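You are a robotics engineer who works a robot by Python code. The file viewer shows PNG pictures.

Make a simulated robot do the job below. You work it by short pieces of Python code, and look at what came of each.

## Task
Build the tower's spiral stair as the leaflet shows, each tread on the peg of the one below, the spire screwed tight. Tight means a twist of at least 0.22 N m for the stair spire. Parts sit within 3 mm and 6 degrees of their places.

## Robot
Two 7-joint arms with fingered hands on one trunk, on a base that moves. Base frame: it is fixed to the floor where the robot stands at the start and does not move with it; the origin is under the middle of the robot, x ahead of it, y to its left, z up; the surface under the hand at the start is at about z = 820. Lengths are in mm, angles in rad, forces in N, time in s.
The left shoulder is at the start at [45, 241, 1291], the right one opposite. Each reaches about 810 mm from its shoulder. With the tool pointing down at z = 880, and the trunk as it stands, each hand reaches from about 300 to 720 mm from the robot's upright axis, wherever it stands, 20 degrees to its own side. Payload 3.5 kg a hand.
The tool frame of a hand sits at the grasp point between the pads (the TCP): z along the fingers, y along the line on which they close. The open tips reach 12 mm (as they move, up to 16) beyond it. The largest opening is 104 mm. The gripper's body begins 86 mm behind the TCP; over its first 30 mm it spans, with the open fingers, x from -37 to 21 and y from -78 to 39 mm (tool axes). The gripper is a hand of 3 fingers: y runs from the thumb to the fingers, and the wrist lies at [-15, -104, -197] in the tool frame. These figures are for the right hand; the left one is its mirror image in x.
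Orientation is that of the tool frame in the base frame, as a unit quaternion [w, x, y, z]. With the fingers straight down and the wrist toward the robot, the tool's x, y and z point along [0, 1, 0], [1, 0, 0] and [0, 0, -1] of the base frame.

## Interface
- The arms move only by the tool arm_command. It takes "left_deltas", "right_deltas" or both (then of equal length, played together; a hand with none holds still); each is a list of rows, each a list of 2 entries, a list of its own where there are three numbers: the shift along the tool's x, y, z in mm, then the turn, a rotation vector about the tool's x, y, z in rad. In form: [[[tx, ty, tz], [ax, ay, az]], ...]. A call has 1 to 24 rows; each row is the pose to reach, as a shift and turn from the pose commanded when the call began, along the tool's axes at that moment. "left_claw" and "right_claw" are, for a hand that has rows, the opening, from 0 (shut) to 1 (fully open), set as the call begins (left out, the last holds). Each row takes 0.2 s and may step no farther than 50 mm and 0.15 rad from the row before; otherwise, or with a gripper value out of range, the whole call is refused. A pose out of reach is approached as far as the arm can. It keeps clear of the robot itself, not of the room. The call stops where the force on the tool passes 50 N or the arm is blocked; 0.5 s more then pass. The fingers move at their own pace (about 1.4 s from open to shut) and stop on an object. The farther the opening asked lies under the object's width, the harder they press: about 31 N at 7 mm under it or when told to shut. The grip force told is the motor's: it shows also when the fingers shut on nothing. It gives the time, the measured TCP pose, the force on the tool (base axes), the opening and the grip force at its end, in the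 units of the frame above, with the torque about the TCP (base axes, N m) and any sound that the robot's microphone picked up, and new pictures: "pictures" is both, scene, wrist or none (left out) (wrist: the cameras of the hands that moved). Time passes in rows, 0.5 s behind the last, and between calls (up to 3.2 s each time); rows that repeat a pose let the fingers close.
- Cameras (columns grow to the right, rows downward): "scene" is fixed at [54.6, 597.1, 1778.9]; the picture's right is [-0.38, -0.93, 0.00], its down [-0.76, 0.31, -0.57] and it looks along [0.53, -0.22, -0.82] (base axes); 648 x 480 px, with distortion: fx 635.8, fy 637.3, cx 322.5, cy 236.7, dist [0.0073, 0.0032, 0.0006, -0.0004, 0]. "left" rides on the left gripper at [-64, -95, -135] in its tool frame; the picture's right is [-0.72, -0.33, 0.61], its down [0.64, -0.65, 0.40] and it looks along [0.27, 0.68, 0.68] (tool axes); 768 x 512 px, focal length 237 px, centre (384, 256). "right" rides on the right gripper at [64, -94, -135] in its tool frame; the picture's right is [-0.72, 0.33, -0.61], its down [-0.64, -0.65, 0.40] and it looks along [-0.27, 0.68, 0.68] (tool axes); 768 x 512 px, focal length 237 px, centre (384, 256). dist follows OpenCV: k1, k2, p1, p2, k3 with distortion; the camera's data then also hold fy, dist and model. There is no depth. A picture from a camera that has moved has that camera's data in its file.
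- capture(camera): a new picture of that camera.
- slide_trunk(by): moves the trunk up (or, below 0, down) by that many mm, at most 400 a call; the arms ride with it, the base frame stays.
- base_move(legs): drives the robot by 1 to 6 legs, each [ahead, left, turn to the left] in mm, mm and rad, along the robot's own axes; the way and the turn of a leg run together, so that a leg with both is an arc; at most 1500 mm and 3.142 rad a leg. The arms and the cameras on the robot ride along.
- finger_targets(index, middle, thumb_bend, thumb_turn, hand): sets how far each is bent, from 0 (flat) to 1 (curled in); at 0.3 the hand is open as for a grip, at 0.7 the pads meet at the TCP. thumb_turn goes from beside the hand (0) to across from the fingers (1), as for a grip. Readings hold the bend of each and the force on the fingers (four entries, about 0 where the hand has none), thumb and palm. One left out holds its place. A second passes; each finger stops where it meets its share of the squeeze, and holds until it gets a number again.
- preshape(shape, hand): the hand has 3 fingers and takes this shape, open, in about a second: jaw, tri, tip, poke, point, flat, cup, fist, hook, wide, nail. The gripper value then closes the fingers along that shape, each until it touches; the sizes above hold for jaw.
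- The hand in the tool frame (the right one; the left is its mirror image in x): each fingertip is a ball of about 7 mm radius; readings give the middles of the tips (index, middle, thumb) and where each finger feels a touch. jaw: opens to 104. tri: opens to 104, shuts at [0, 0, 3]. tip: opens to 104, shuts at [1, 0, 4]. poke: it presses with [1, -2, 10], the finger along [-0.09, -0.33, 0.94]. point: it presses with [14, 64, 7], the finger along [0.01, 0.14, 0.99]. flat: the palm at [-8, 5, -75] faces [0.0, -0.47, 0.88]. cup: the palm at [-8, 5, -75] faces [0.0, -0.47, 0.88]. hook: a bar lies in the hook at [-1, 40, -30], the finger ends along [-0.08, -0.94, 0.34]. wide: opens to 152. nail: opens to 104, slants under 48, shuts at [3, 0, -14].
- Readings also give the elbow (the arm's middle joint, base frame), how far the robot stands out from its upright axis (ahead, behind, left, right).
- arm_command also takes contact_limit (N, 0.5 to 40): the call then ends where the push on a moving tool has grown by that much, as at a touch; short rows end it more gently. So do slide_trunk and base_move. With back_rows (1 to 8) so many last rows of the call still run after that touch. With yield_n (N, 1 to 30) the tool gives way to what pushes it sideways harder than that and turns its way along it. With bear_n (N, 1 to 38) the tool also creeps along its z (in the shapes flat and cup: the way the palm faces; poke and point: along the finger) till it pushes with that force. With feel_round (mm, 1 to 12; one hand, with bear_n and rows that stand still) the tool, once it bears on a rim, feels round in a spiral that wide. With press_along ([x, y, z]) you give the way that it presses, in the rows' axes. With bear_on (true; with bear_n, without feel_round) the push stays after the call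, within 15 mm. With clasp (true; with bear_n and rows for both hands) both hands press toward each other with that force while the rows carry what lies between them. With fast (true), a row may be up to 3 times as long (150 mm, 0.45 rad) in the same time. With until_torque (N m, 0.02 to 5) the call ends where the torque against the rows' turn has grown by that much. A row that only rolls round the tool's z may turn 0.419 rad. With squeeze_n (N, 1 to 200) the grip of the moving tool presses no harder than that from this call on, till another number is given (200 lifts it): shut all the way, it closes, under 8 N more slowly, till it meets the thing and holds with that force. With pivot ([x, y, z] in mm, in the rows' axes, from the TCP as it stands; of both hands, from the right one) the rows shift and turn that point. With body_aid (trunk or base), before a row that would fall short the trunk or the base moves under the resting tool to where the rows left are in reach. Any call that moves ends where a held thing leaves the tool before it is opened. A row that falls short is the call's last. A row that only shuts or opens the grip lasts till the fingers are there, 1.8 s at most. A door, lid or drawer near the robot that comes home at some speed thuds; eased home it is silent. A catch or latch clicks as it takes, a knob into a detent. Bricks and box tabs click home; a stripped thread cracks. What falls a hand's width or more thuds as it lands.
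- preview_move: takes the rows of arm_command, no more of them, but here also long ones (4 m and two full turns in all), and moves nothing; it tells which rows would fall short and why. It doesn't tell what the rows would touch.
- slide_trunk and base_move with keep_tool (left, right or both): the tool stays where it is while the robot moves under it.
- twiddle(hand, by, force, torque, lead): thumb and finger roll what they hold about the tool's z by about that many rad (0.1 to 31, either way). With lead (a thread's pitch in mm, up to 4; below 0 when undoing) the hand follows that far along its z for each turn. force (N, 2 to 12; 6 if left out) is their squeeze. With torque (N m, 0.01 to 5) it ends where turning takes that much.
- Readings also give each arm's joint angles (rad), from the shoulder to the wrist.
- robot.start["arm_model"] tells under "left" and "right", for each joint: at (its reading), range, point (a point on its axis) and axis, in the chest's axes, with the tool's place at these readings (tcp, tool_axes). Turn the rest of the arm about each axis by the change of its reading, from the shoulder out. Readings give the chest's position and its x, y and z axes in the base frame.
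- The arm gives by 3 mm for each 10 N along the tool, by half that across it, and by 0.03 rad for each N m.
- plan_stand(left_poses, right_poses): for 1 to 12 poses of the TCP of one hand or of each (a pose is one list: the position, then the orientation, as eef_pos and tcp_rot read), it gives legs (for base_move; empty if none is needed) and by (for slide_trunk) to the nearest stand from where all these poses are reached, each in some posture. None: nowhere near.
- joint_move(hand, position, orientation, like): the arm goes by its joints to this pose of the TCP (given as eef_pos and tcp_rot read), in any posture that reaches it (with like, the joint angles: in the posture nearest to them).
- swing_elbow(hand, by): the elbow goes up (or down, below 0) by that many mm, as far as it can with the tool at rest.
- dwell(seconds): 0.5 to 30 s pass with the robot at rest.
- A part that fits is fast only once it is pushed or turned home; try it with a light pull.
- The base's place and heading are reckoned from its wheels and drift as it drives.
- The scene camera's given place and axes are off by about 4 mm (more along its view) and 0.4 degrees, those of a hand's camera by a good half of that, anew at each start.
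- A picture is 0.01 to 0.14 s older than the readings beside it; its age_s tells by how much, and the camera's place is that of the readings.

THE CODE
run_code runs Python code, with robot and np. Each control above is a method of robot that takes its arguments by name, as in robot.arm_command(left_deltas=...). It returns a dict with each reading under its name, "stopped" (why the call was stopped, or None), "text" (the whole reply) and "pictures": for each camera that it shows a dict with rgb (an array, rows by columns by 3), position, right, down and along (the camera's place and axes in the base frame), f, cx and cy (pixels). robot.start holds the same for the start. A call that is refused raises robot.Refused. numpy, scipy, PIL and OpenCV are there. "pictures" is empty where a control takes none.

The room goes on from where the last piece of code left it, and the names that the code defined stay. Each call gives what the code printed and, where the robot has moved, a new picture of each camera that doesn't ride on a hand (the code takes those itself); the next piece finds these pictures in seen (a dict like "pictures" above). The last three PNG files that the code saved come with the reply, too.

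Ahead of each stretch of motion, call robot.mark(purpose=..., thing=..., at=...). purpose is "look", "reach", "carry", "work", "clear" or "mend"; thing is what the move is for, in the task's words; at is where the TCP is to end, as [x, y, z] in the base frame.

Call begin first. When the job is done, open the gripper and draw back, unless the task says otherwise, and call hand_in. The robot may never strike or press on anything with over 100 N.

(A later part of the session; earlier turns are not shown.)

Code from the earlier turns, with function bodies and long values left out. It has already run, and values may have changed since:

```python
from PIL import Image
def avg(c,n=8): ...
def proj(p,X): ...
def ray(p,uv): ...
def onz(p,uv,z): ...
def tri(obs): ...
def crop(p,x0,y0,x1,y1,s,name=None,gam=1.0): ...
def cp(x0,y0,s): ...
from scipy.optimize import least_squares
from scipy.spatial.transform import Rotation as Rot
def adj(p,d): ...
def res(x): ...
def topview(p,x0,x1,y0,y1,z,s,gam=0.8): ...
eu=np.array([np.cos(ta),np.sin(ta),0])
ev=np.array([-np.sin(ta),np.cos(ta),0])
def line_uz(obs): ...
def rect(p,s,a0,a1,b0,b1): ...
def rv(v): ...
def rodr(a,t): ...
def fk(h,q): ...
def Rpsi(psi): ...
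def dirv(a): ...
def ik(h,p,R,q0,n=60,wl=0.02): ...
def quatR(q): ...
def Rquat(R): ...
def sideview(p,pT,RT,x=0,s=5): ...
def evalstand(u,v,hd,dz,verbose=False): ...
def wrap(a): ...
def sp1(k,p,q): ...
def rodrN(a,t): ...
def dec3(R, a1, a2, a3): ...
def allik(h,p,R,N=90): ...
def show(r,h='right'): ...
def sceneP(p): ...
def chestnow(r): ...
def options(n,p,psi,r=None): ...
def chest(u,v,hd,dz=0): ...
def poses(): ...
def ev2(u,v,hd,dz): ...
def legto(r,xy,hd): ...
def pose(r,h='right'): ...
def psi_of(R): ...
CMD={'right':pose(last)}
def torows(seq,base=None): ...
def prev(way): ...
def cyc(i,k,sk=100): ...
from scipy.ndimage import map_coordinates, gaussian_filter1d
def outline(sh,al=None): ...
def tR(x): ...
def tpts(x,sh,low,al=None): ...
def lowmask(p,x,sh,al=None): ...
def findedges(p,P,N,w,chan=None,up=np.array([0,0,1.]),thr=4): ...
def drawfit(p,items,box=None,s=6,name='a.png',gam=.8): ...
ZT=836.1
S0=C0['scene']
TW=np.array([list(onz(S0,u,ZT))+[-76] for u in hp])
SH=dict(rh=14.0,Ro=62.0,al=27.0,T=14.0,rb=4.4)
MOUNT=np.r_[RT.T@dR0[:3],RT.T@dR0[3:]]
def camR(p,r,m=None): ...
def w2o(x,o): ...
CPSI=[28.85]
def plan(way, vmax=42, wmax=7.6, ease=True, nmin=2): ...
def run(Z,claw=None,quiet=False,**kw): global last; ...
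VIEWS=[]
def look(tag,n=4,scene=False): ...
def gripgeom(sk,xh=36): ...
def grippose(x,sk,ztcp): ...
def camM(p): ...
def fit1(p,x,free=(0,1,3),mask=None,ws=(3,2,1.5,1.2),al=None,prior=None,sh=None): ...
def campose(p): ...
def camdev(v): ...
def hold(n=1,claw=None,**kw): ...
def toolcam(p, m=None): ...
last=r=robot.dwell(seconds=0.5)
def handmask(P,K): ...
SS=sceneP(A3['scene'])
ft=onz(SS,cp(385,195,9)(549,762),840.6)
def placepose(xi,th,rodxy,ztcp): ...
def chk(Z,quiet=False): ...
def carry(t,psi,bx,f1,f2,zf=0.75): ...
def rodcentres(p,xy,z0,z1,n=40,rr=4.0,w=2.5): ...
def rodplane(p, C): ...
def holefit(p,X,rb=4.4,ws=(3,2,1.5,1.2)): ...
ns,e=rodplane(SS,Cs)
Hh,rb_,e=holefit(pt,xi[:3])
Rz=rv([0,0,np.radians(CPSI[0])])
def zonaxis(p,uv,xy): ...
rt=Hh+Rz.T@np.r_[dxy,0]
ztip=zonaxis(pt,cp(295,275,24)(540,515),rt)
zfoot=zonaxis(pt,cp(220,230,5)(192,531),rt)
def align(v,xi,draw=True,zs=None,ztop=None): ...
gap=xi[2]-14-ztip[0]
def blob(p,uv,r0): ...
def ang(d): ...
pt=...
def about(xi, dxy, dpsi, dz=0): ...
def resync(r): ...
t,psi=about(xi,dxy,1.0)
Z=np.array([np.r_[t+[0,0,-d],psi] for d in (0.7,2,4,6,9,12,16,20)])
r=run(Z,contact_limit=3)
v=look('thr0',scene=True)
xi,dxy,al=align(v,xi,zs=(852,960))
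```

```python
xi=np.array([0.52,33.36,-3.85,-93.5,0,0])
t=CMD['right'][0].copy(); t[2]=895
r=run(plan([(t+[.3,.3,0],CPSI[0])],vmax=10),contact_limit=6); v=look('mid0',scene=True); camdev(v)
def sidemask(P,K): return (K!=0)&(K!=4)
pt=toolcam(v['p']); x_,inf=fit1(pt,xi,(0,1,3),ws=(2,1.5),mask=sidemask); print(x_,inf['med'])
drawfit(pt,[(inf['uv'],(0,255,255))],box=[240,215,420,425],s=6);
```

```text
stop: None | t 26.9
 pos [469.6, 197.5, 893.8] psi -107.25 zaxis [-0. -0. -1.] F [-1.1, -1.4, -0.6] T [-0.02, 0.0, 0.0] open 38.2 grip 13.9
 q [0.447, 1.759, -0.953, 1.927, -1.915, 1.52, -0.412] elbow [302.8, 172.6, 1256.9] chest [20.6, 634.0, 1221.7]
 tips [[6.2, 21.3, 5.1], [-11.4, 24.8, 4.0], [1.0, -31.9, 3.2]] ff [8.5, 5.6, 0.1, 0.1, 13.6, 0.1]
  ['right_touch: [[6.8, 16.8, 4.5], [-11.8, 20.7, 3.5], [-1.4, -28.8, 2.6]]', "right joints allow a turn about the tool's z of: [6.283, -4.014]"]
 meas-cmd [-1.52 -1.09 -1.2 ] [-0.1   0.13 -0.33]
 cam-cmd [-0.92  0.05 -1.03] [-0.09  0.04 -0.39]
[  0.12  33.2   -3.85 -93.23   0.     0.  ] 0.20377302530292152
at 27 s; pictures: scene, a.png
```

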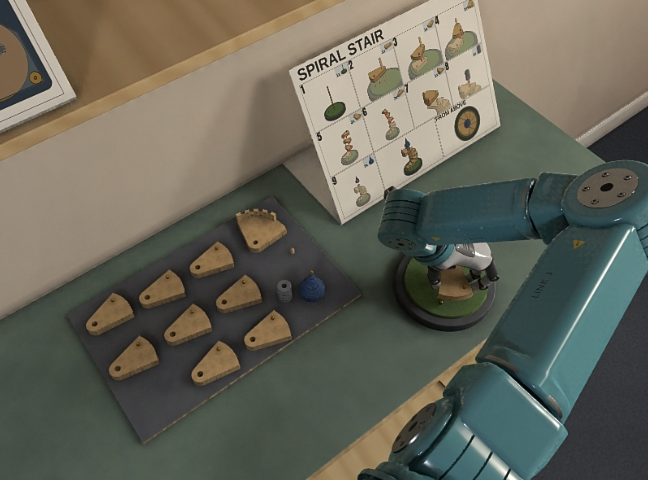

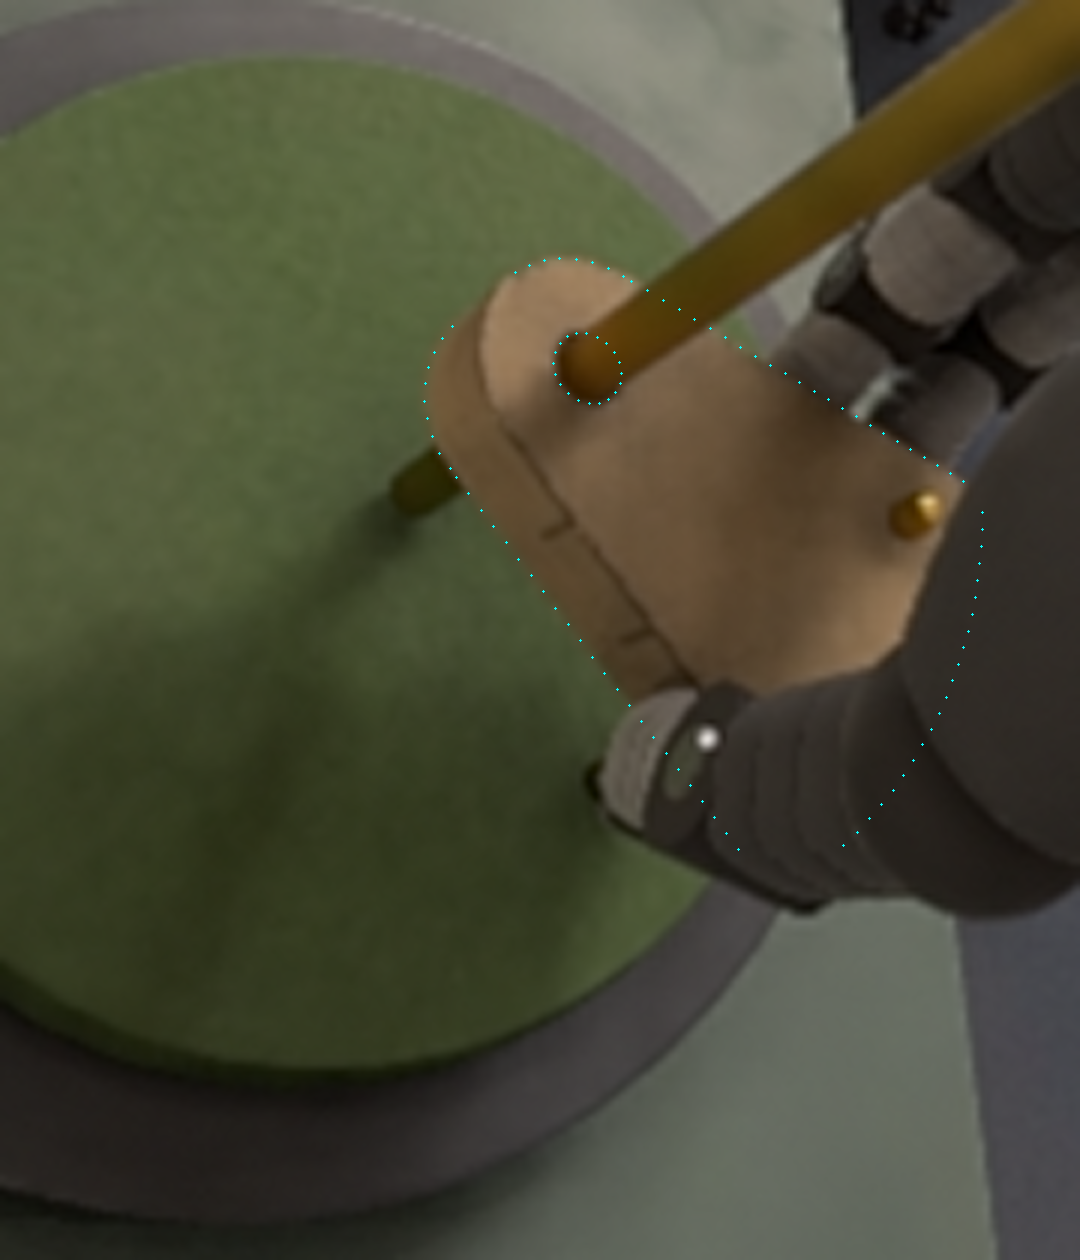

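```python
zf=zonaxis(pt,cp(240,215,6)(416,489),x_); gap=x_[2]-14-zf[0]; print(zf,'gap',gap,'seat at',CMD['right'][0][2]-gap)
t=CMD['right'][0]+[0.3,0.3,0]
Z=np.array([np.r_[t+[0,0,-d],CPSI[0]] for d in list(np.linspace(5,gap-8,6))+list(np.arange(gap-6,gap+4,1.5))])
r=run(Z,contact_limit=4); v=look('seat0',scene=True); camdev(v)
pt=toolcam(v['p']); x_,inf=fit1(pt,xi,(0,1,3),ws=(2,1.5),mask=sidemask); print(x_,inf['med'])
drawfit(pt,[(inf['uv'],(0,255,255))],box=[240,215,420,425],s=6); crop(v['s'],400,230,510,340,9,'b.png',0.8);
```

```text
(np.float64(-53.91370634009826), np.float64(0.20069899759478382)) gap 36.06370634009826 seat at 858.9362936599017
stop: stopped in row 13 (right hand): the force on the tool changed by as much as was asked; the commanded pose now lies on the row's line, as far along as the tool got | t 30.1
 pos [468.7, 198.5, 859.3] psi -107.14 zaxis [-0. -0. -1.] F [0.8, 0.3, 0.2] T [-0.04, -0.07, 0.02] open 37.1 grip 17.3
 q [0.41, 1.676, -0.976, 1.864, -1.977, 1.485, -0.387] elbow [309.6, 176.4, 1234.0] chest [20.6, 634.1, 1221.7]
 tips [[6.2, 21.3, 5.1], [-10.9, 24.9, 2.7], [1.0, -31.9, 3.2]] ff [10.6, 6.9, 0.0, 0.0, 15.7, 0.0]
  ['right_touch: [[6.0, 18.5, 5.1], [-11.3, 20.4, 3.6], [-1.0, -28.0, 2.8]]', "right joints allow a turn about the tool's z of: [4.014, -1.222]", "stopped in row 13 (right hand): the force on the tool changed by as much as was asked; the commanded pose now lies on the row's line, as far along as the tool got"]
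 meas-cmd [-2.72 -0.39  3.36] [-0.1   0.13 -0.21]
 cam-cmd [-1.93 -0.66  3.03] [-0.16  0.05 -0.29]
[  0.21  33.07  -3.85 -93.6    0.     0.  ] 0.1288532595211982
at 30 s; pictures: scene, a.png, b.png
```

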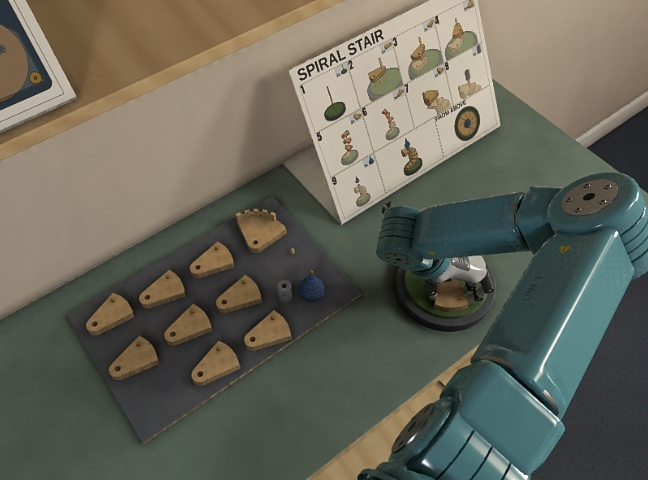

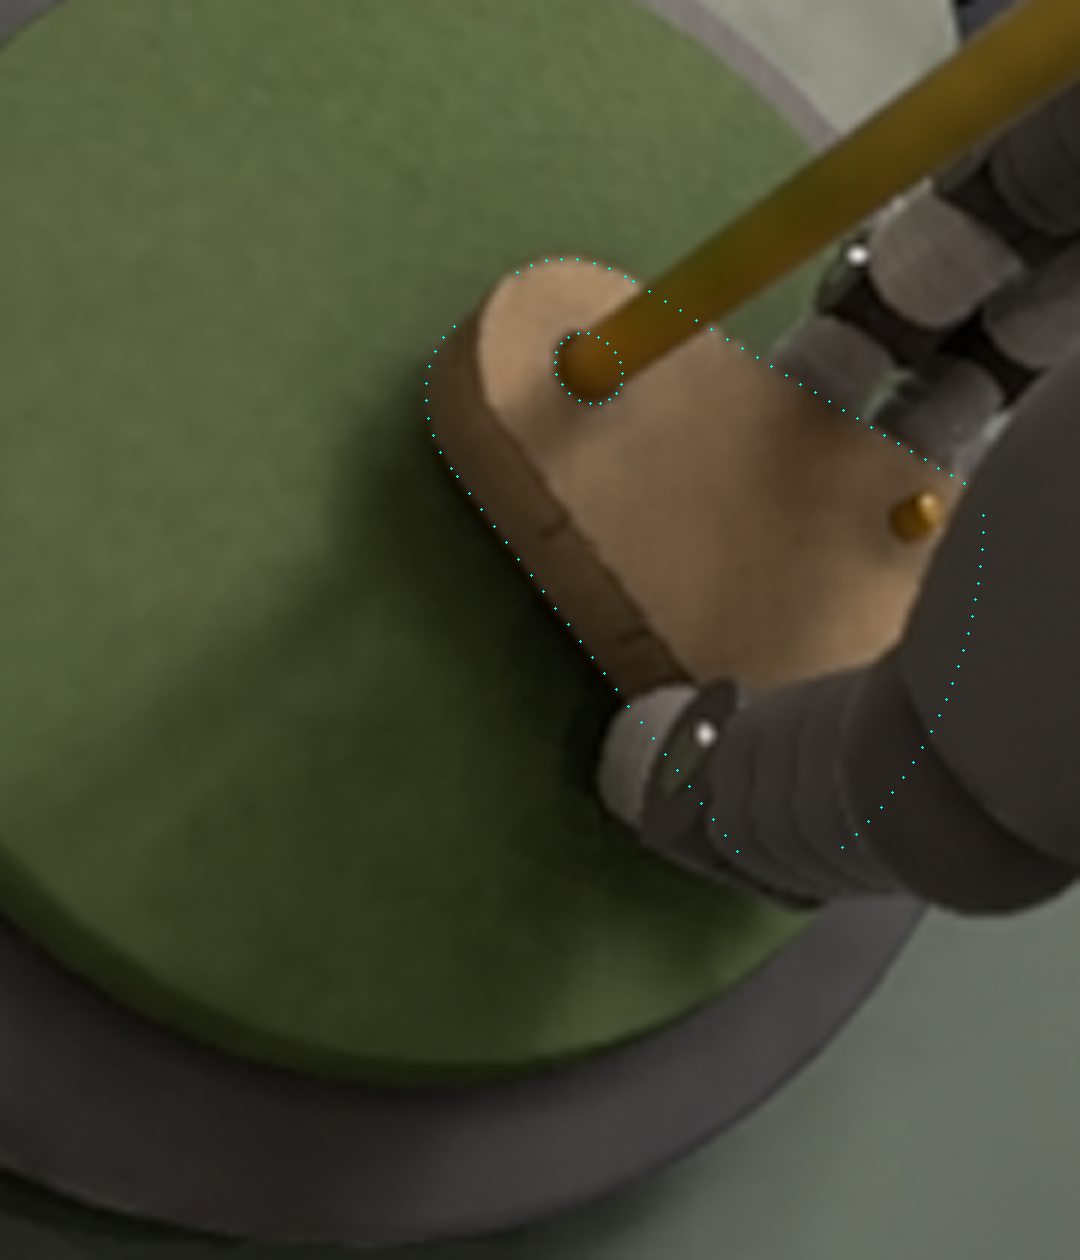

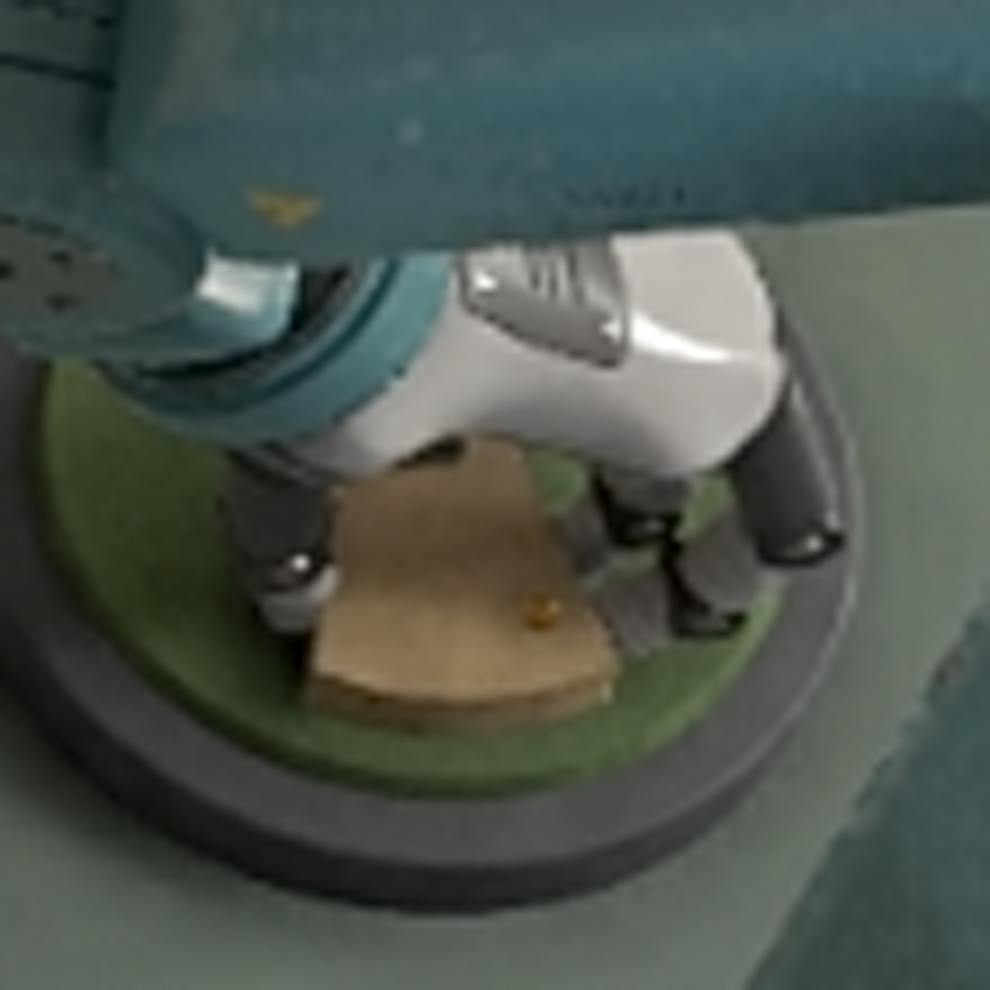

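```python
CMD['right']=(np.r_[CMD['right'][0][:2],859.6],CMD['right'][1])
SEAT={0:859.2}; TH={0:159.3}
MOUNT=MOUNT+np.r_[0.8,-2.45,-4.0,0,0,0]
RODO=np.array([503.5,190.4,0]); ZTIP=1031.0; ZBASE=845.2
OD=np.array([-0.3,-7.6,4.6,0.13])
# coarse hand model: spheres in the tool frame
HS=[(6,40,3,9),(-11,40,3,9),(0,-40,3,9),(6,55,-20,11),(-11,55,-20,11),(0,-48,-20,13),(5,55,-48,14),(-15,55,-48,14),(0,-28,-58,24),(2,25,-75,20),(-18,25,-75,20),(0,-10,-100,22),(-18,-10,-100,22),(-10,-50,-125,38),(-15,-70,-155,48),(-15,-104,-197,62),(64,-94,-135,24),(40,-92,-150,20)]
HS=np.array(HS,float)
OBST={'spire':(w2o([577.3,411.8,0],OD),23,893),'sleeve':(w2o([584.7,458.9,0],OD),13,864),'landing':(w2o([735,455,0],OD),45,860)}
def clear(Z,nk,held=False):
    out={}
    Zf=np.vstack([np.linspace(a,b,4,endpoint=False) for a,b in zip(Z[:-1],Z[1:])]+[Z[-1:]])
    S=HS if not held else np.vstack([HS,[(34,0,7,12),(0,0,7,12),(-20,18,7,10),(-20,-18,7,10)]])
    def cyl(C,c,rad,top):
        dr=np.linalg.norm(C[:,:2]-c[:2],axis=1)-rad; dz=C[:,2]-top
        return np.where((dr>0)&(dz>0),np.hypot(dr,dz),np.maximum(dr,dz))-S[:,3]
    for x in Zf:
        C=x[:3]+S[:,:3]@Rpsi(x[3]).T
        D={'rod':cyl(C,RODO,4,ZTIP),**{k:cyl(C,*o) for k,o in OBST.items()}}
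        u=C@eu; v_=C@ev
        D['shelf']=np.hypot(np.maximum(736-u,0),np.maximum(1308-C[:,2],0))-S[:,3]
        D['leaf']=np.hypot(np.maximum((748+(C[:,2]-820)*.58-u)*.865,0),np.maximum(v_-110,0))-S[:,3]
        for k,d in D.items(): out[k]=min(out.get(k,999),d.min())
    return {k:int(d) for k,d in out.items()}
robot.mark(purpose='clear',thing='first tread',at=[float(a) for a in CMD['right'][0]+[0,0,25]])
r=hold(1,claw=0.62)
def approach(i,sk=93,h=40):
    g,psi=grippose(w2o(TW[i],OD),sk,841.0); return g+[0,0,h],psi
a,psi=approach(1); g=CMD['right'][0]; p0=CPSI[0]; out=-Rpsi(p0)[:,0]
for bx in [20,60]:
  for zm in [950,1000]:
    for f1 in [.5,.7]:
        Z=plan([(g+[0,0,25],p0),(g+out*15+[15,60,70],p0+8),([505+bx,430,zm],p0+(psi-p0)*f1),(a+[4,-20,25],psi-3),(a,psi)]); print(bx,zm,f1,clear(Z,1),end=' '); chk(Z)
```

```text
stop: None | t 31.6
 pos [468.5, 198.4, 858.9] psi -107.14 zaxis [-0.  0. -1.] F [0.2, 0.2, 0.1] T [0.02, -0.02, 0.03] open 63.9 grip 0.1
 q [0.41, 1.676, -0.976, 1.864, -1.976, 1.484, -0.387] elbow [306.0, 175.4, 1231.6] chest [20.6, 634.0, 1221.7]
 tips [[6.7, 40.1, 4.1], [-11.3, 40.7, 3.9], [-0.5, -41.1, 3.2]] ff [0.0, 0.1, 0.1, 0.0, 0.0, 0.0]
  ['right_mean force: [0.17, 0.03, 0.81]', "right joints allow a turn about the tool's z of: [4.014, -1.222]"]
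 meas-cmd [-2.92 -0.49 -0.7 ] [ 0.03  0.23 -0.21]
20 950 0.5 {'rod': 8, 'spire': 44, 'sleeve': 68, 'landing': 143, 'shelf': 179, 'leaf': 184} 21 rows: every row is in reach
20 950 0.7 {'rod': 8, 'spire': 43, 'sleeve': 67, 'landing': 142, 'shelf': 194, 'leaf': 177} 21 rows: every row is in reach
20 1000 0.5 {'rod': 8, 'spire': 85, 'sleeve': 90, 'landing': 158, 'shelf': 150, 'leaf': 192} 21 rows: every row is in reach
20 1000 0.7 {'rod': 8, 'spire': 84, 'sleeve': 90, 'landing': 158, 'shelf': 177, 'leaf': 192} 21 rows: every row is in reach
60 950 0.5 {'rod': 8, 'spire': 43, 'sleeve': 65, 'landing': 116, 'shelf': 153, 'leaf': 152} 21 rows: every row is in reach
60 950 0.7 {'rod': 8, 'spire': 44, 'sleeve': 65, 'landing': 113, 'shelf': 174, 'leaf': 146} 21 rows: every row is in reach
60 1000 0.5 {'rod': 8, 'spire': 84, 'sleeve': 88, 'landing': 147, 'shelf': 120, 'leaf': 172} 21 rows: every row is in reach
60 1000 0.7 {'rod': 8, 'spire': 83, 'sleeve': 89, 'landing': 144, 'shelf': 144, 'leaf': 166} 21 rows: every row is in reach
at 32 s; pictures: scene
```

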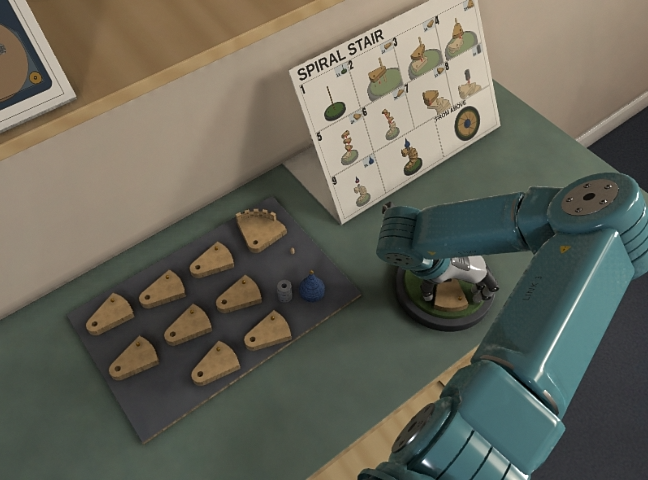

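```python
Z=plan([(g+[0,0,25],p0),(g+out*22+[10,55,70],p0+8),([525,430,960],p0+(psi-p0)*.6),(a+[4,-20,25],psi-3),(a,psi)])
def mk(purpose,thing,at): robot.mark(purpose=purpose,thing=thing,at=[float(round(q,1)) for q in at])
def seetread(i,draw=True):
    v=look(f'app{i}'); camdev(v); pt=toolcam(v['p']); p0,R0=v['cmd']; Rz=rv([0,0,np.radians(CPSI[0])])
    x=w2o(TW[i],OD); xt=np.r_[Rz.T@(x[:3]-p0),x[3]-CPSI[0]]
    xf,inf=fit1(pt,xt,(0,1,2,3),ws=(6,4,3,2,1.5))
    xo=np.r_[p0+Rz@xf[:3],xf[3]+CPSI[0]]; print(' tread',xo,'diff',xo-x,'med %.2f n %d'%(inf['med'],inf['n']))
    if draw: drawfit(pt,[(inf['uv'],(0,255,255))],s=7)
    return xo
if chk(Z):
    mk('reach','second tread',a-[0,0,40]); r=run(Z,claw=0.66); xo=seetread(1)
    crop(avg('scene',2),385,195,515,345,8,'b.png',0.8)
```

```text
21 rows: every row is in reach
stop: None | t 36.2
 pos [507.5, 589.7, 879.5] psi 21.86 zaxis [ 0. -0. -1.] F [0.1, -0.1, 0.2] T [0.02, -0.01, 0.01] open 66.4 grip 0.1
 q [0.644, 1.045, -0.897, 2.199, -2.69, 1.325, -1.99] elbow [365.0, 265.5, 1079.3] chest [20.6, 634.0, 1221.7]
 tips [[6.5, 40.6, 3.7], [-10.3, 41.1, 3.9], [0.5, -41.7, 3.0]] ff [0.0, 0.0, 0.1, 0.1, 0.0, 0.0]
  ["right joints allow a turn about the tool's z of: [5.236, -0.698]"]
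 meas-cmd [-0.24 -0.52 -1.5 ] [-0.22 -0.13 -0.22]
 cam-cmd [-0.53  0.97 -0.69] [-0.26 -0.05 -0.14]
 tread [496.04 625.9  840.74 -70.81] diff [-0.07  1.56  0.04  0.11] med 0.06 n 103
at 36 s; pictures: scene, a.png, b.png
```

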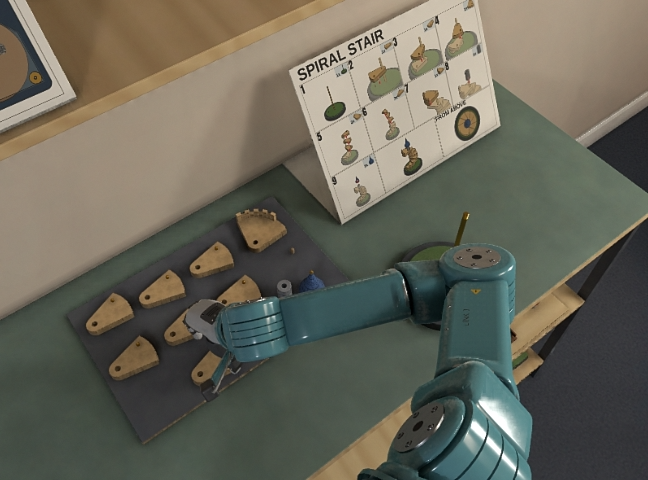

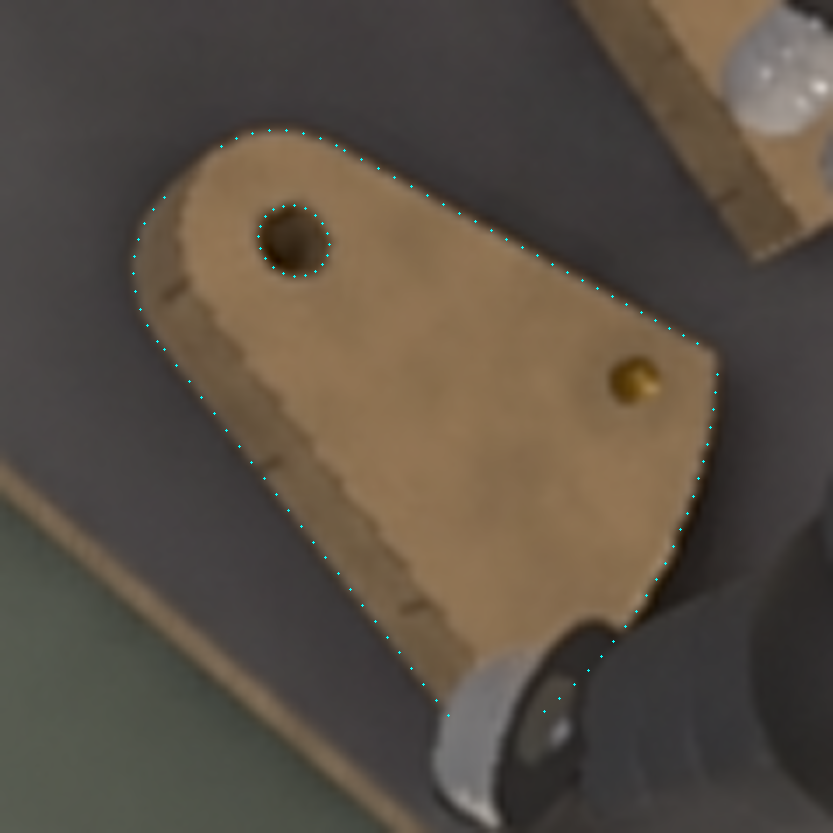

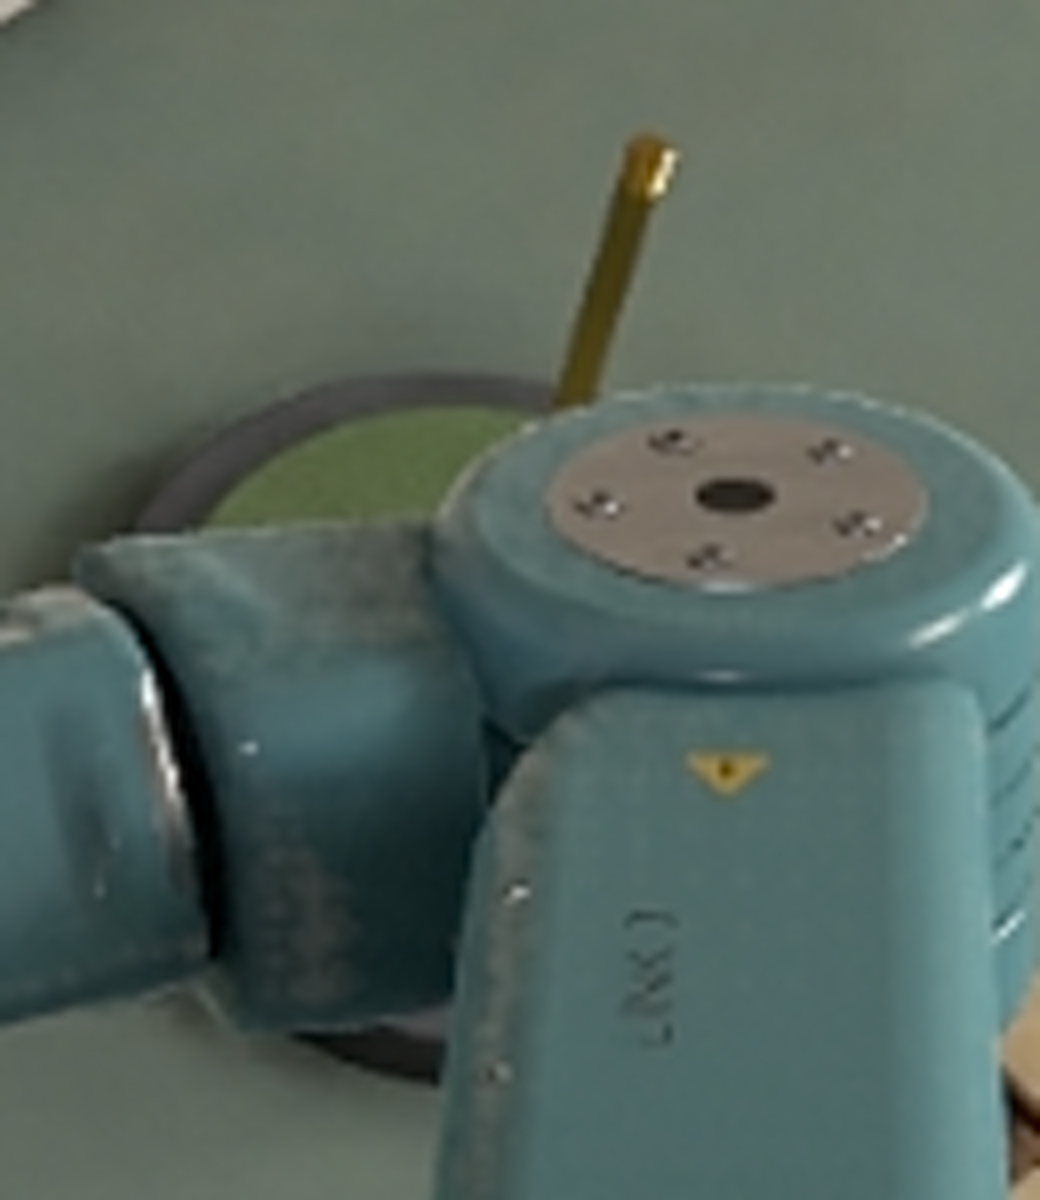

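```python
def grip(xo,sk=93,dz=0.3,sq=22):
    global last
    g,psi=grippose(xo,sk,xo[2]+dz); r=run(plan([(g,psi)],vmax=18),quiet=True); print(' F',r['right_wrist_force'],r['right_finger forces'])
    r=hold(3,claw=0.0,squeeze_n=sq)
    if r['right_finger forces'][4]<0.6*sq: last=r=robot.dwell(seconds=0.5); show(r)
    v=look('grip'); pt=toolcam(v['p']); h,_=gripgeom(sk)
    xi,inf=fit1(pt,[h[1],h[0],0,-sk,0,0],(0,1,2,3),ws=(7,5,3,2,1.5),mask=handmask); print(' in hand',xi,'med %.2f n %d'%(inf['med'],inf['n']))
    x6,inf6=fit1(pt,xi,(0,1,2,3,4,5),ws=(1.5,1.2),mask=handmask); print(' 6dof',x6)
    drawfit(pt,[(inf['uv'],(0,255,255))],s=7)
    return xi
xi=grip(xo)
k=1; t,psi=placepose(xi,TH[0]+36*k-360,RODO,ZTIP+14-xi[2]+8); print(t,psi)
def downrows(t,psi,k): return [np.r_[t[:2],z,psi] for z in np.linspace(1030,859+14*k,4)]
for bx in [30,60,90]:
    for f1,f2 in [(0.25,.7),(.5,.85)]:
        Z=carry(t,psi,bx,f1,f2); print(bx,f1,f2,clear(Z,k,True),end=' '); chk(np.vstack([Z,downrows(t,psi,k)]))
```

```text
meas-cmd [-0.25 -0.8  -1.14] [-0.19 -0.29 -0.43]
 F [0.6, -0.8, 2.5] [0.1, 1.8, 0.0, 0.0, 0.0, 0.0]
stop: None | t 39.0
 pos [506.4, 591.0, 840.0] psi 21.86 zaxis [ 0. -0. -1.] F [-1.0, 0.3, 3.5] T [0.0, 0.06, 0.0] open 41.6 grip 22.3
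 q [0.585, 1.007, -0.939, 2.115, -2.784, 1.234, -1.967] elbow [357.1, 268.1, 1064.4] chest [20.3, 634.1, 1221.7]
 tips [[6.1, 24.8, 3.0], [-10.9, 29.0, 3.0], [0.3, -30.1, 3.1]] ff [12.3, 6.0, 0.0, 0.0, 19.1, 0.0]
  ['right_mean force: [-0.09, -0.03, 2.61]', 'right_touch: [[4.6, 21.3, 4.3], [-11.8, 23.9, 3.7], [-1.5, -26.6, 3.2]]', "right joints allow a turn about the tool's z of: [5.411, -0.698]"]
 meas-cmd [-1.35 -0.8  -1.04] [-0.06 -0.1  -0.33]
 in hand [  0.75  34.18   0.4  -92.86   0.     0.  ] med 0.13 n 75
 6dof [  0.6   34.14   0.65 -92.46  -0.18   0.66]
[ 470.79  180.46 1052.6 ] -71.83589418688533
30 0.25 0.7 {'rod': 2, 'spire': 70, 'sleeve': 87, 'landing': 159, 'shelf': 188, 'leaf': 196} 22 rows: every row is in reach
30 0.5 0.85 {'rod': 2, 'spire': 70, 'sleeve': 86, 'landing': 158, 'shelf': 181, 'leaf': 197} 20 rows: every row is in reach
60 0.25 0.7 {'rod': 2, 'spire': 65, 'sleeve': 81, 'landing': 143, 'shelf': 175, 'leaf': 170} 22 rows: every row is in reach
60 0.5 0.85 {'rod': 2, 'spire': 64, 'sleeve': 80, 'landing': 143, 'shelf': 159, 'leaf': 171} 20 rows: every row is in reach
90 0.25 0.7 {'rod': 2, 'spire': 64, 'sleeve': 77, 'landing': 128, 'shelf': 151, 'leaf': 143} 22 rows: every row is in reach
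90 0.5 0.85 {'rod': 2, 'spire': 62, 'sleeve': 76, 'landing': 128, 'shelf': 135, 'leaf': 144} 20 rows: every row is in reach
at 39 s; pictures: scene, a.png
```

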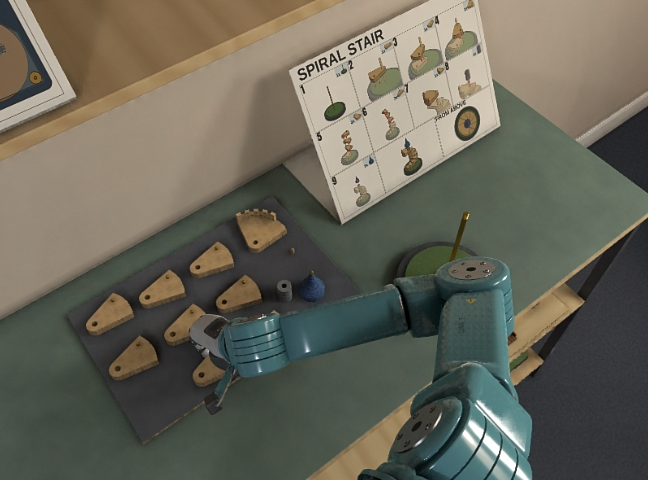

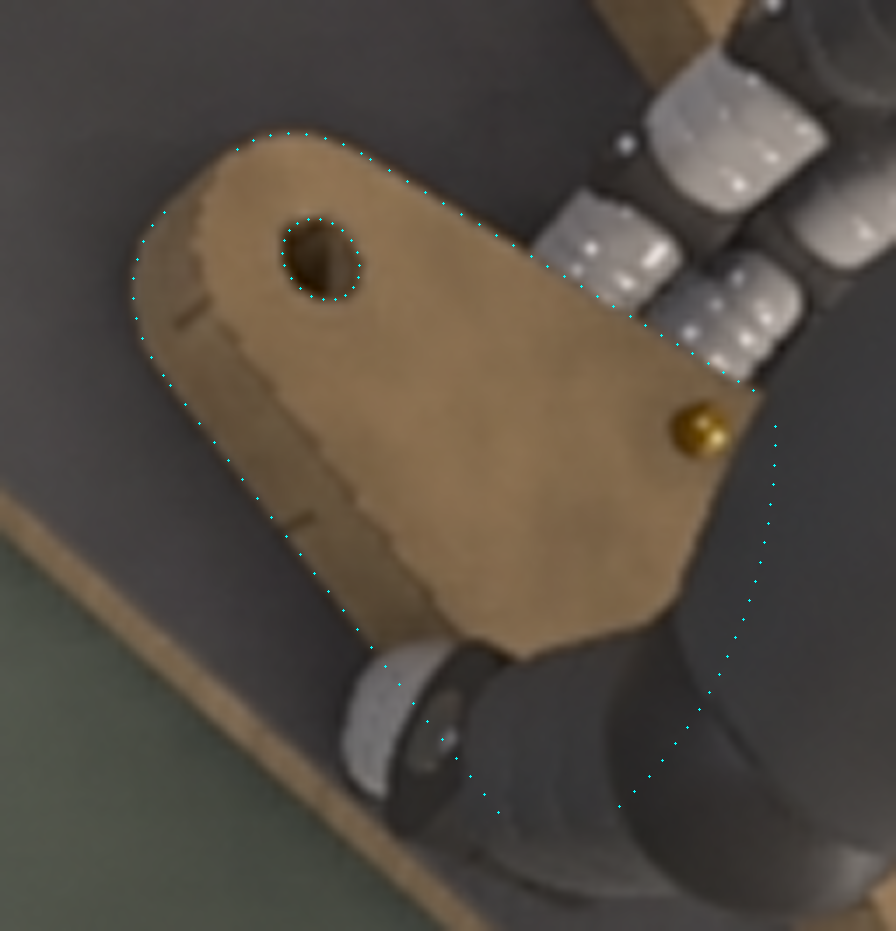

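```python
def carry(t,psi,bx,f1,f2,zf=0.8,up=14):
    g=CMD['right'][0]; p0=CPSI[0]; d=t-g; n=np.array([-d[1],d[0],0]); n/=np.linalg.norm(n)
    P=lambda a,b,z: np.r_[(g+a*d+b*n)[:2],z]
    return plan([(g+[0,0,25],p0),(P(.12,bx*.4,g[2]+95),p0+(psi-p0)*f1*.2),(P(.5,bx,g[2]+d[2]*zf),p0+(psi-p0)*f1),(P(.88,bx*.35,t[2]+up),p0+(psi-p0)*f2),(t,psi)])
def align(v,xi,k,zs=None):
    cz=v['cmd'][0][2]; psi_=psi_of(v['cmd'][1]); Rz=rv([0,0,np.radians(psi_)])
    pt=toolcam(v['p']); xi,inf=fit1(pt,xi,(0,1,2,3),ws=(3,2,1.5),mask=handmask)
    Hh,rb_,e=holefit(pt,xi[:3],ws=(1.5,1.2))
    ztop=ZBASE+14*k; z0,z1=zs or (ztop+8,min(1012,cz-54))
    Ch=rodcentres(pt,Hh[:2],z0-cz,z1-cz,w=5); nh,e2=rodplane(pt,Ch); oh=(Hh-pt['position'])@nh
    print(' in hand',xi,'med %.2f'%inf['med'],'hole',Hh,'r %.2f'%rb_,'| rod n=%d e=%.2f r=%.2f'%(len(Ch),e2,np.median(Ch[:,3])),'nz %.4f'%nh[2],'off %.2f'%oh)
    SV=sceneP(v['s']); Hw=np.r_[ft[:2],cz+xi[2]-OD[2]]
    Hs,rbs,es=holefit(SV,Hw,ws=(3,2,1.5,1.2)); os_=(Hs-SV['position'])@ns
    xs,infs=fit1(SV,np.r_[Hs,xi[3]+psi_-OD[3],0,0],(0,1),ws=(2,1.5,1.2)); os2=(xs[:3]-SV['position'])@ns
    Cs2=rodcentres(SV,ft[:2],ztop+10,1015); ro=np.array([(SV['position']+ray(SV,u[:2])*np.linalg.norm(np.r_[ft[:2],u[2]]-SV['position'])-SV['position'])@ns for u in Cs2]) if len(Cs2) else np.zeros(0)
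    print(' scene hole',Hs,'r %.2f e %.2f off %.2f | outline off %.2f med %.2f n %d'%(rbs,es,os_,os2,infs['med'],infs['n']),'| rod shift',np.round(np.percentile(ro,[25,50,75]),2) if len(ro) else None)
    M=np.array([ns[:2],(Rz@nh)[:2]]); dxy=np.linalg.solve(M,[-os_,-oh]); print(' move',dxy,'det %.2f'%np.linalg.det(M))
    a=drawfit(pt,[(inf['uv'],(0,255,255)),(Ch[:,:2],(255,0,0))],box=[225,235,410,405],s=5,name=None)
    u=proj(SV,Hw)[0]; b=drawfit(SV,[(infs['uv'],(0,255,255))],box=[int(u[0])-55,int(u[1])-45,int(u[0])+55,int(u[1])+125],s=5,name=None)
    Image.fromarray(np.hstack([a,b])).save('a.png')
    return xi,dxy,dict(Hh=Hh,nh=nh,oh=oh,os=os_,os2=os2,pt=pt,Rz=Rz,cz=cz,SV=SV,Hs=Hs)
Z=carry(t,psi,45,.4,.86); print(clear(Z,k,True))
if chk(np.vstack([Z,downrows(t,psi,k)])):
    mk('carry','second tread',np.r_[t[:2],873]); r=run(Z); v=look('hov1',scene=True); camdev(v)
    xi,dxy,al=align(v,xi,k)
```

```text
{'rod': 2, 'spire': 72, 'sleeve': 84, 'landing': 153, 'shelf': 173, 'leaf': 188}
20 rows: every row is in reach
stop: None | t 42.7
 pos [468.9, 180.2, 1051.8] psi -72.05 zaxis [ 0. -0. -1.] F [0.0, -0.7, -1.0] T [0.0, 0.0, 0.01] open 39.6 grip 15.4
 q [0.799, 2.253, -1.014, 2.208, -1.894, 1.342, -1.124] elbow [190.4, 168.3, 1363.0] chest [20.7, 634.0, 1221.6]
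 tips [[7.2, 24.1, 4.1], [-10.7, 29.1, 4.0], [0.3, -30.1, 3.1]] ff [8.7, 5.4, 0.0, 0.0, 13.8, 0.1]
  ['right_touch: [[5.5, 20.0, 3.9], [-11.9, 24.2, 3.8], [-1.0, -24.9, 2.4]]', "right joints allow a turn about the tool's z of: [4.887, -1.047]"]
 meas-cmd [-1.89 -0.26 -0.8 ] [-0.11 -0.02 -0.22]
 cam-cmd [-0.03 -0.84  1.32] [-0.02 -0.04 -0.19]
 in hand [  5.31  32.42  -7.64 -90.33   0.     0.  ] med 0.19 hole [ 5.42 32.54 -7.64] r 4.52 | rod n=40 e=0.05 r=3.84 nz 0.0009 off 0.49
 scene hole [ 500.48  192.43 1040.35] r 5.82 e 0.02 off -2.15 | outline off -0.44 med 0.52 n 44 | rod shift [-0.07  0.05  0.14]
 move [-0.52  3.39] det -0.73
at 43 s; pictures: scene, a.png
```

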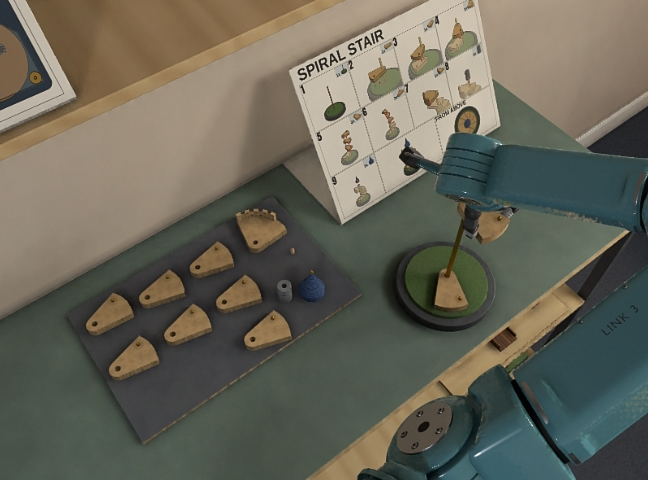

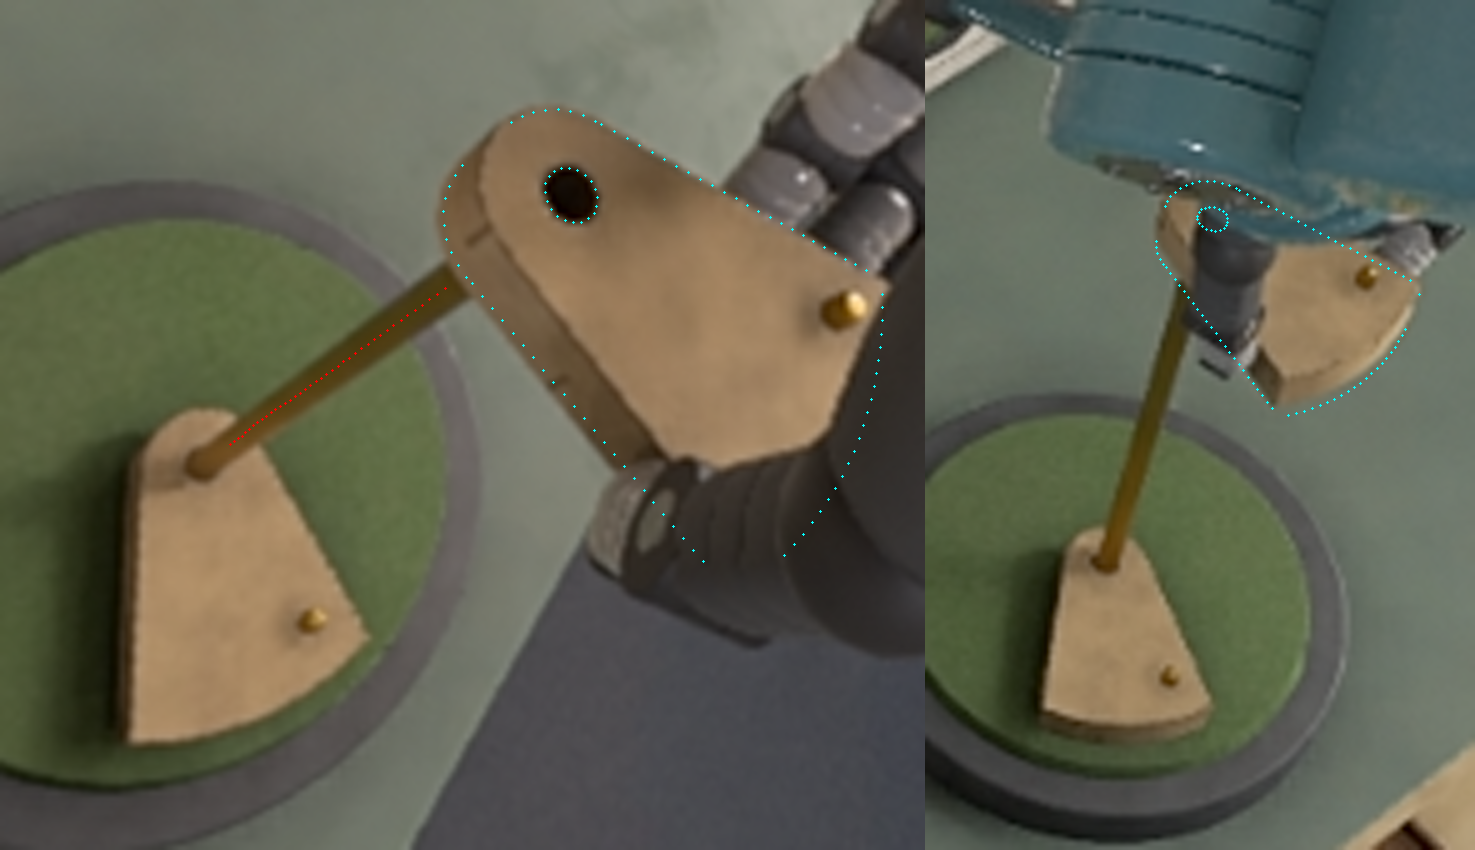

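```python
_fe=findedges
def fit1(p,x,free=(0,1,3),mask=None,ws=(3,2,1.5,1.2),al=None,prior=None,sh=None,chroma=True):
    x=np.array(x,float); free=list(free); sh=sh or SH; x0=x.copy()
    for w in ws:
        low=lowmask(p,x,sh,al); P,N,K=tpts(x,sh,low,al); e,n,ok,b=findedges(p,P,N,w)
        if chroma:
            e2,n2,ok2,b2=findedges(p,P,N,w,chan=[2,-1.7,-0.3],thr=5); m=K!=4; e[m]=e2[m]; ok[m]=ok2[m]
        if mask is not None: ok&=mask(P,K)
        def f(v):
            y=x.copy(); y[free]=v
            r=np.einsum('ij,ij->i',proj(p,tpts(y,sh,low,al)[0])-e,n)[ok]
            return r if prior is None else np.r_[r,((y-x0)*prior)[free]]
        s_=least_squares(f,x[free],loss='cauchy',f_scale=.25); x[free]=s_.x
    return x,dict(rms=np.sqrt(np.mean(s_.fun**2)),med=np.median(np.abs(s_.fun)),n=ok.sum(),e=e[ok],uv=proj(p,tpts(x,sh,low,al)[0]))
VW={q['tag']:q for q in VIEWS}
for tag,x0 in [('grip0c',[-1.5,34.3,.5,-93]),('hov0',[-2,34.2,.5,-93.5]),('near0',[-2,34.2,.5,-93.5]),('grip',[.75,34.2,.4,-92.9]),('hov1',[.75,34.2,.4,-92.9])]:
    for ch in (False,True):
        x_,inf=fit1(toolcam(VW[tag]['p']),x0,(0,1,2,3),ws=(2,1.5,1.2),mask=handmask,chroma=ch); print(tag,ch,x_,round(inf['med'],2),inf['n'])
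def levelcam(v):
    # the hand camera about the TCP, in axes that are level and turned by the commanded yaw
    pt=toolcam(v['p']); pc,Rc_=campose(v['p']); Rz=rv([0,0,np.radians(psi_of(v['cmd'][1]))]); T=Rz.T@Rc_@v['cmd'][1].T@Rz
    w=Rot.from_matrix(T).as_rotvec(); w[2]=0; T=rv(w); q=dict(pt)
    for k_ in ('position','right','down','along'): q[k_]=T@pt[k_]
    return q,T
def discfit(p,X,R,free=(0,1,3),ws=(4,3,2,1.5),Tk=4.0):
    X=np.r_[X,R].astype(float); a=np.linspace(0,2*np.pi,120,endpoint=False); D=np.stack([np.cos(a),np.sin(a),0*a],-1); free=list(free)
    for w in ws:
        e,n,ok,b=findedges(p,X[:3]+X[3]*D,D,w,chan=[0,1.5,-1.5],thr=9)
        def f(q):
            Y=X.copy(); Y[free]=q; return np.einsum('ij,ij->i',proj(p,Y[:3]+Y[3]*D)-e,n)[ok]
        s_=least_squares(f,X[free],loss='cauchy',f_scale=.15); X[free]=s_.x
    return X,np.median(np.abs(s_.fun)),ok.sum(),e[ok]
print('scene disc',discfit(SS,ft,72)[:3])
known={'hov0':np.array([-0.23,29.3]),'near0':np.array([0.6,33.39])+(rv([0,0,np.radians(107.9)])@[-.3,-.96,0])[:2],'thr0':np.array([.5,33.4])}
for tag in ['hov0','near0','thr0','hov1']:
    q=VW[tag]; pl,T=levelcam(q); cz=q['cmd'][0][2]
    X,e,n,E=discfit(pl,[-2,33,ZBASE-cz],72); kn=known.get(tag,np.zeros(2))+[-2.45,.8]
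    print(tag,X,round(e,2),n,'rod by two cameras',kn,'tilt',np.degrees(Rot.from_matrix(T).as_rotvec()))
drawfit(pl,[(E,(255,0,0))],s=7);
```

```text
grip0c False [ -1.45  34.37   0.51 -93.11] 0.11 74
grip0c True [ -1.88  34.52   1.21 -93.15] 0.13 77
hov0 False [ -2.13  34.23   0.45 -93.47] 0.12 63
hov0 True [ -1.61  34.06  -0.14 -93.56] 0.12 73
near0 False [ -1.91  34.15   0.13 -93.51] 0.12 66
near0 True [ -1.69  34.05  -0.09 -93.46] 0.14 77
grip False [  0.73  34.18   0.43 -92.87] 0.13 73
grip True [  0.34  34.35   1.06 -92.91] 0.15 77
hov1 False [  5.15  32.48  -7.33 -90.43] 0.14 46
hov1 True [  0.96  33.86  -1.57 -91.2 ] 0.11 75
scene disc (array([500.84, 195.  , 840.6 ,  71.07]), np.float64(0.15612247857866093), np.int64(117))
hov0 [  -2.99   30.9  -228.8    70.76] 0.08 98 rod by two cameras [-2.68 30.1 ] tilt [ 0.03 -0.09  0.  ]
near0 [  -1.34   35.27 -205.67   70.82] 0.1 100 rod by two cameras [-0.84 34.2 ] tilt [ 0.1 -0.1  0. ]
thr0 [  -3.8    34.96 -185.67   70.53] 0.09 100 rod by two cameras [-1.95 34.2 ] tilt [-0.08 -0.12  0.  ]
hov1 [   0.22   33.48 -207.4    70.59] 0.13 102 rod by two cameras [-2.45  0.8 ] tilt [ 0.03 -0.03  0.  ]
at 43 s; pictures: a.png
```

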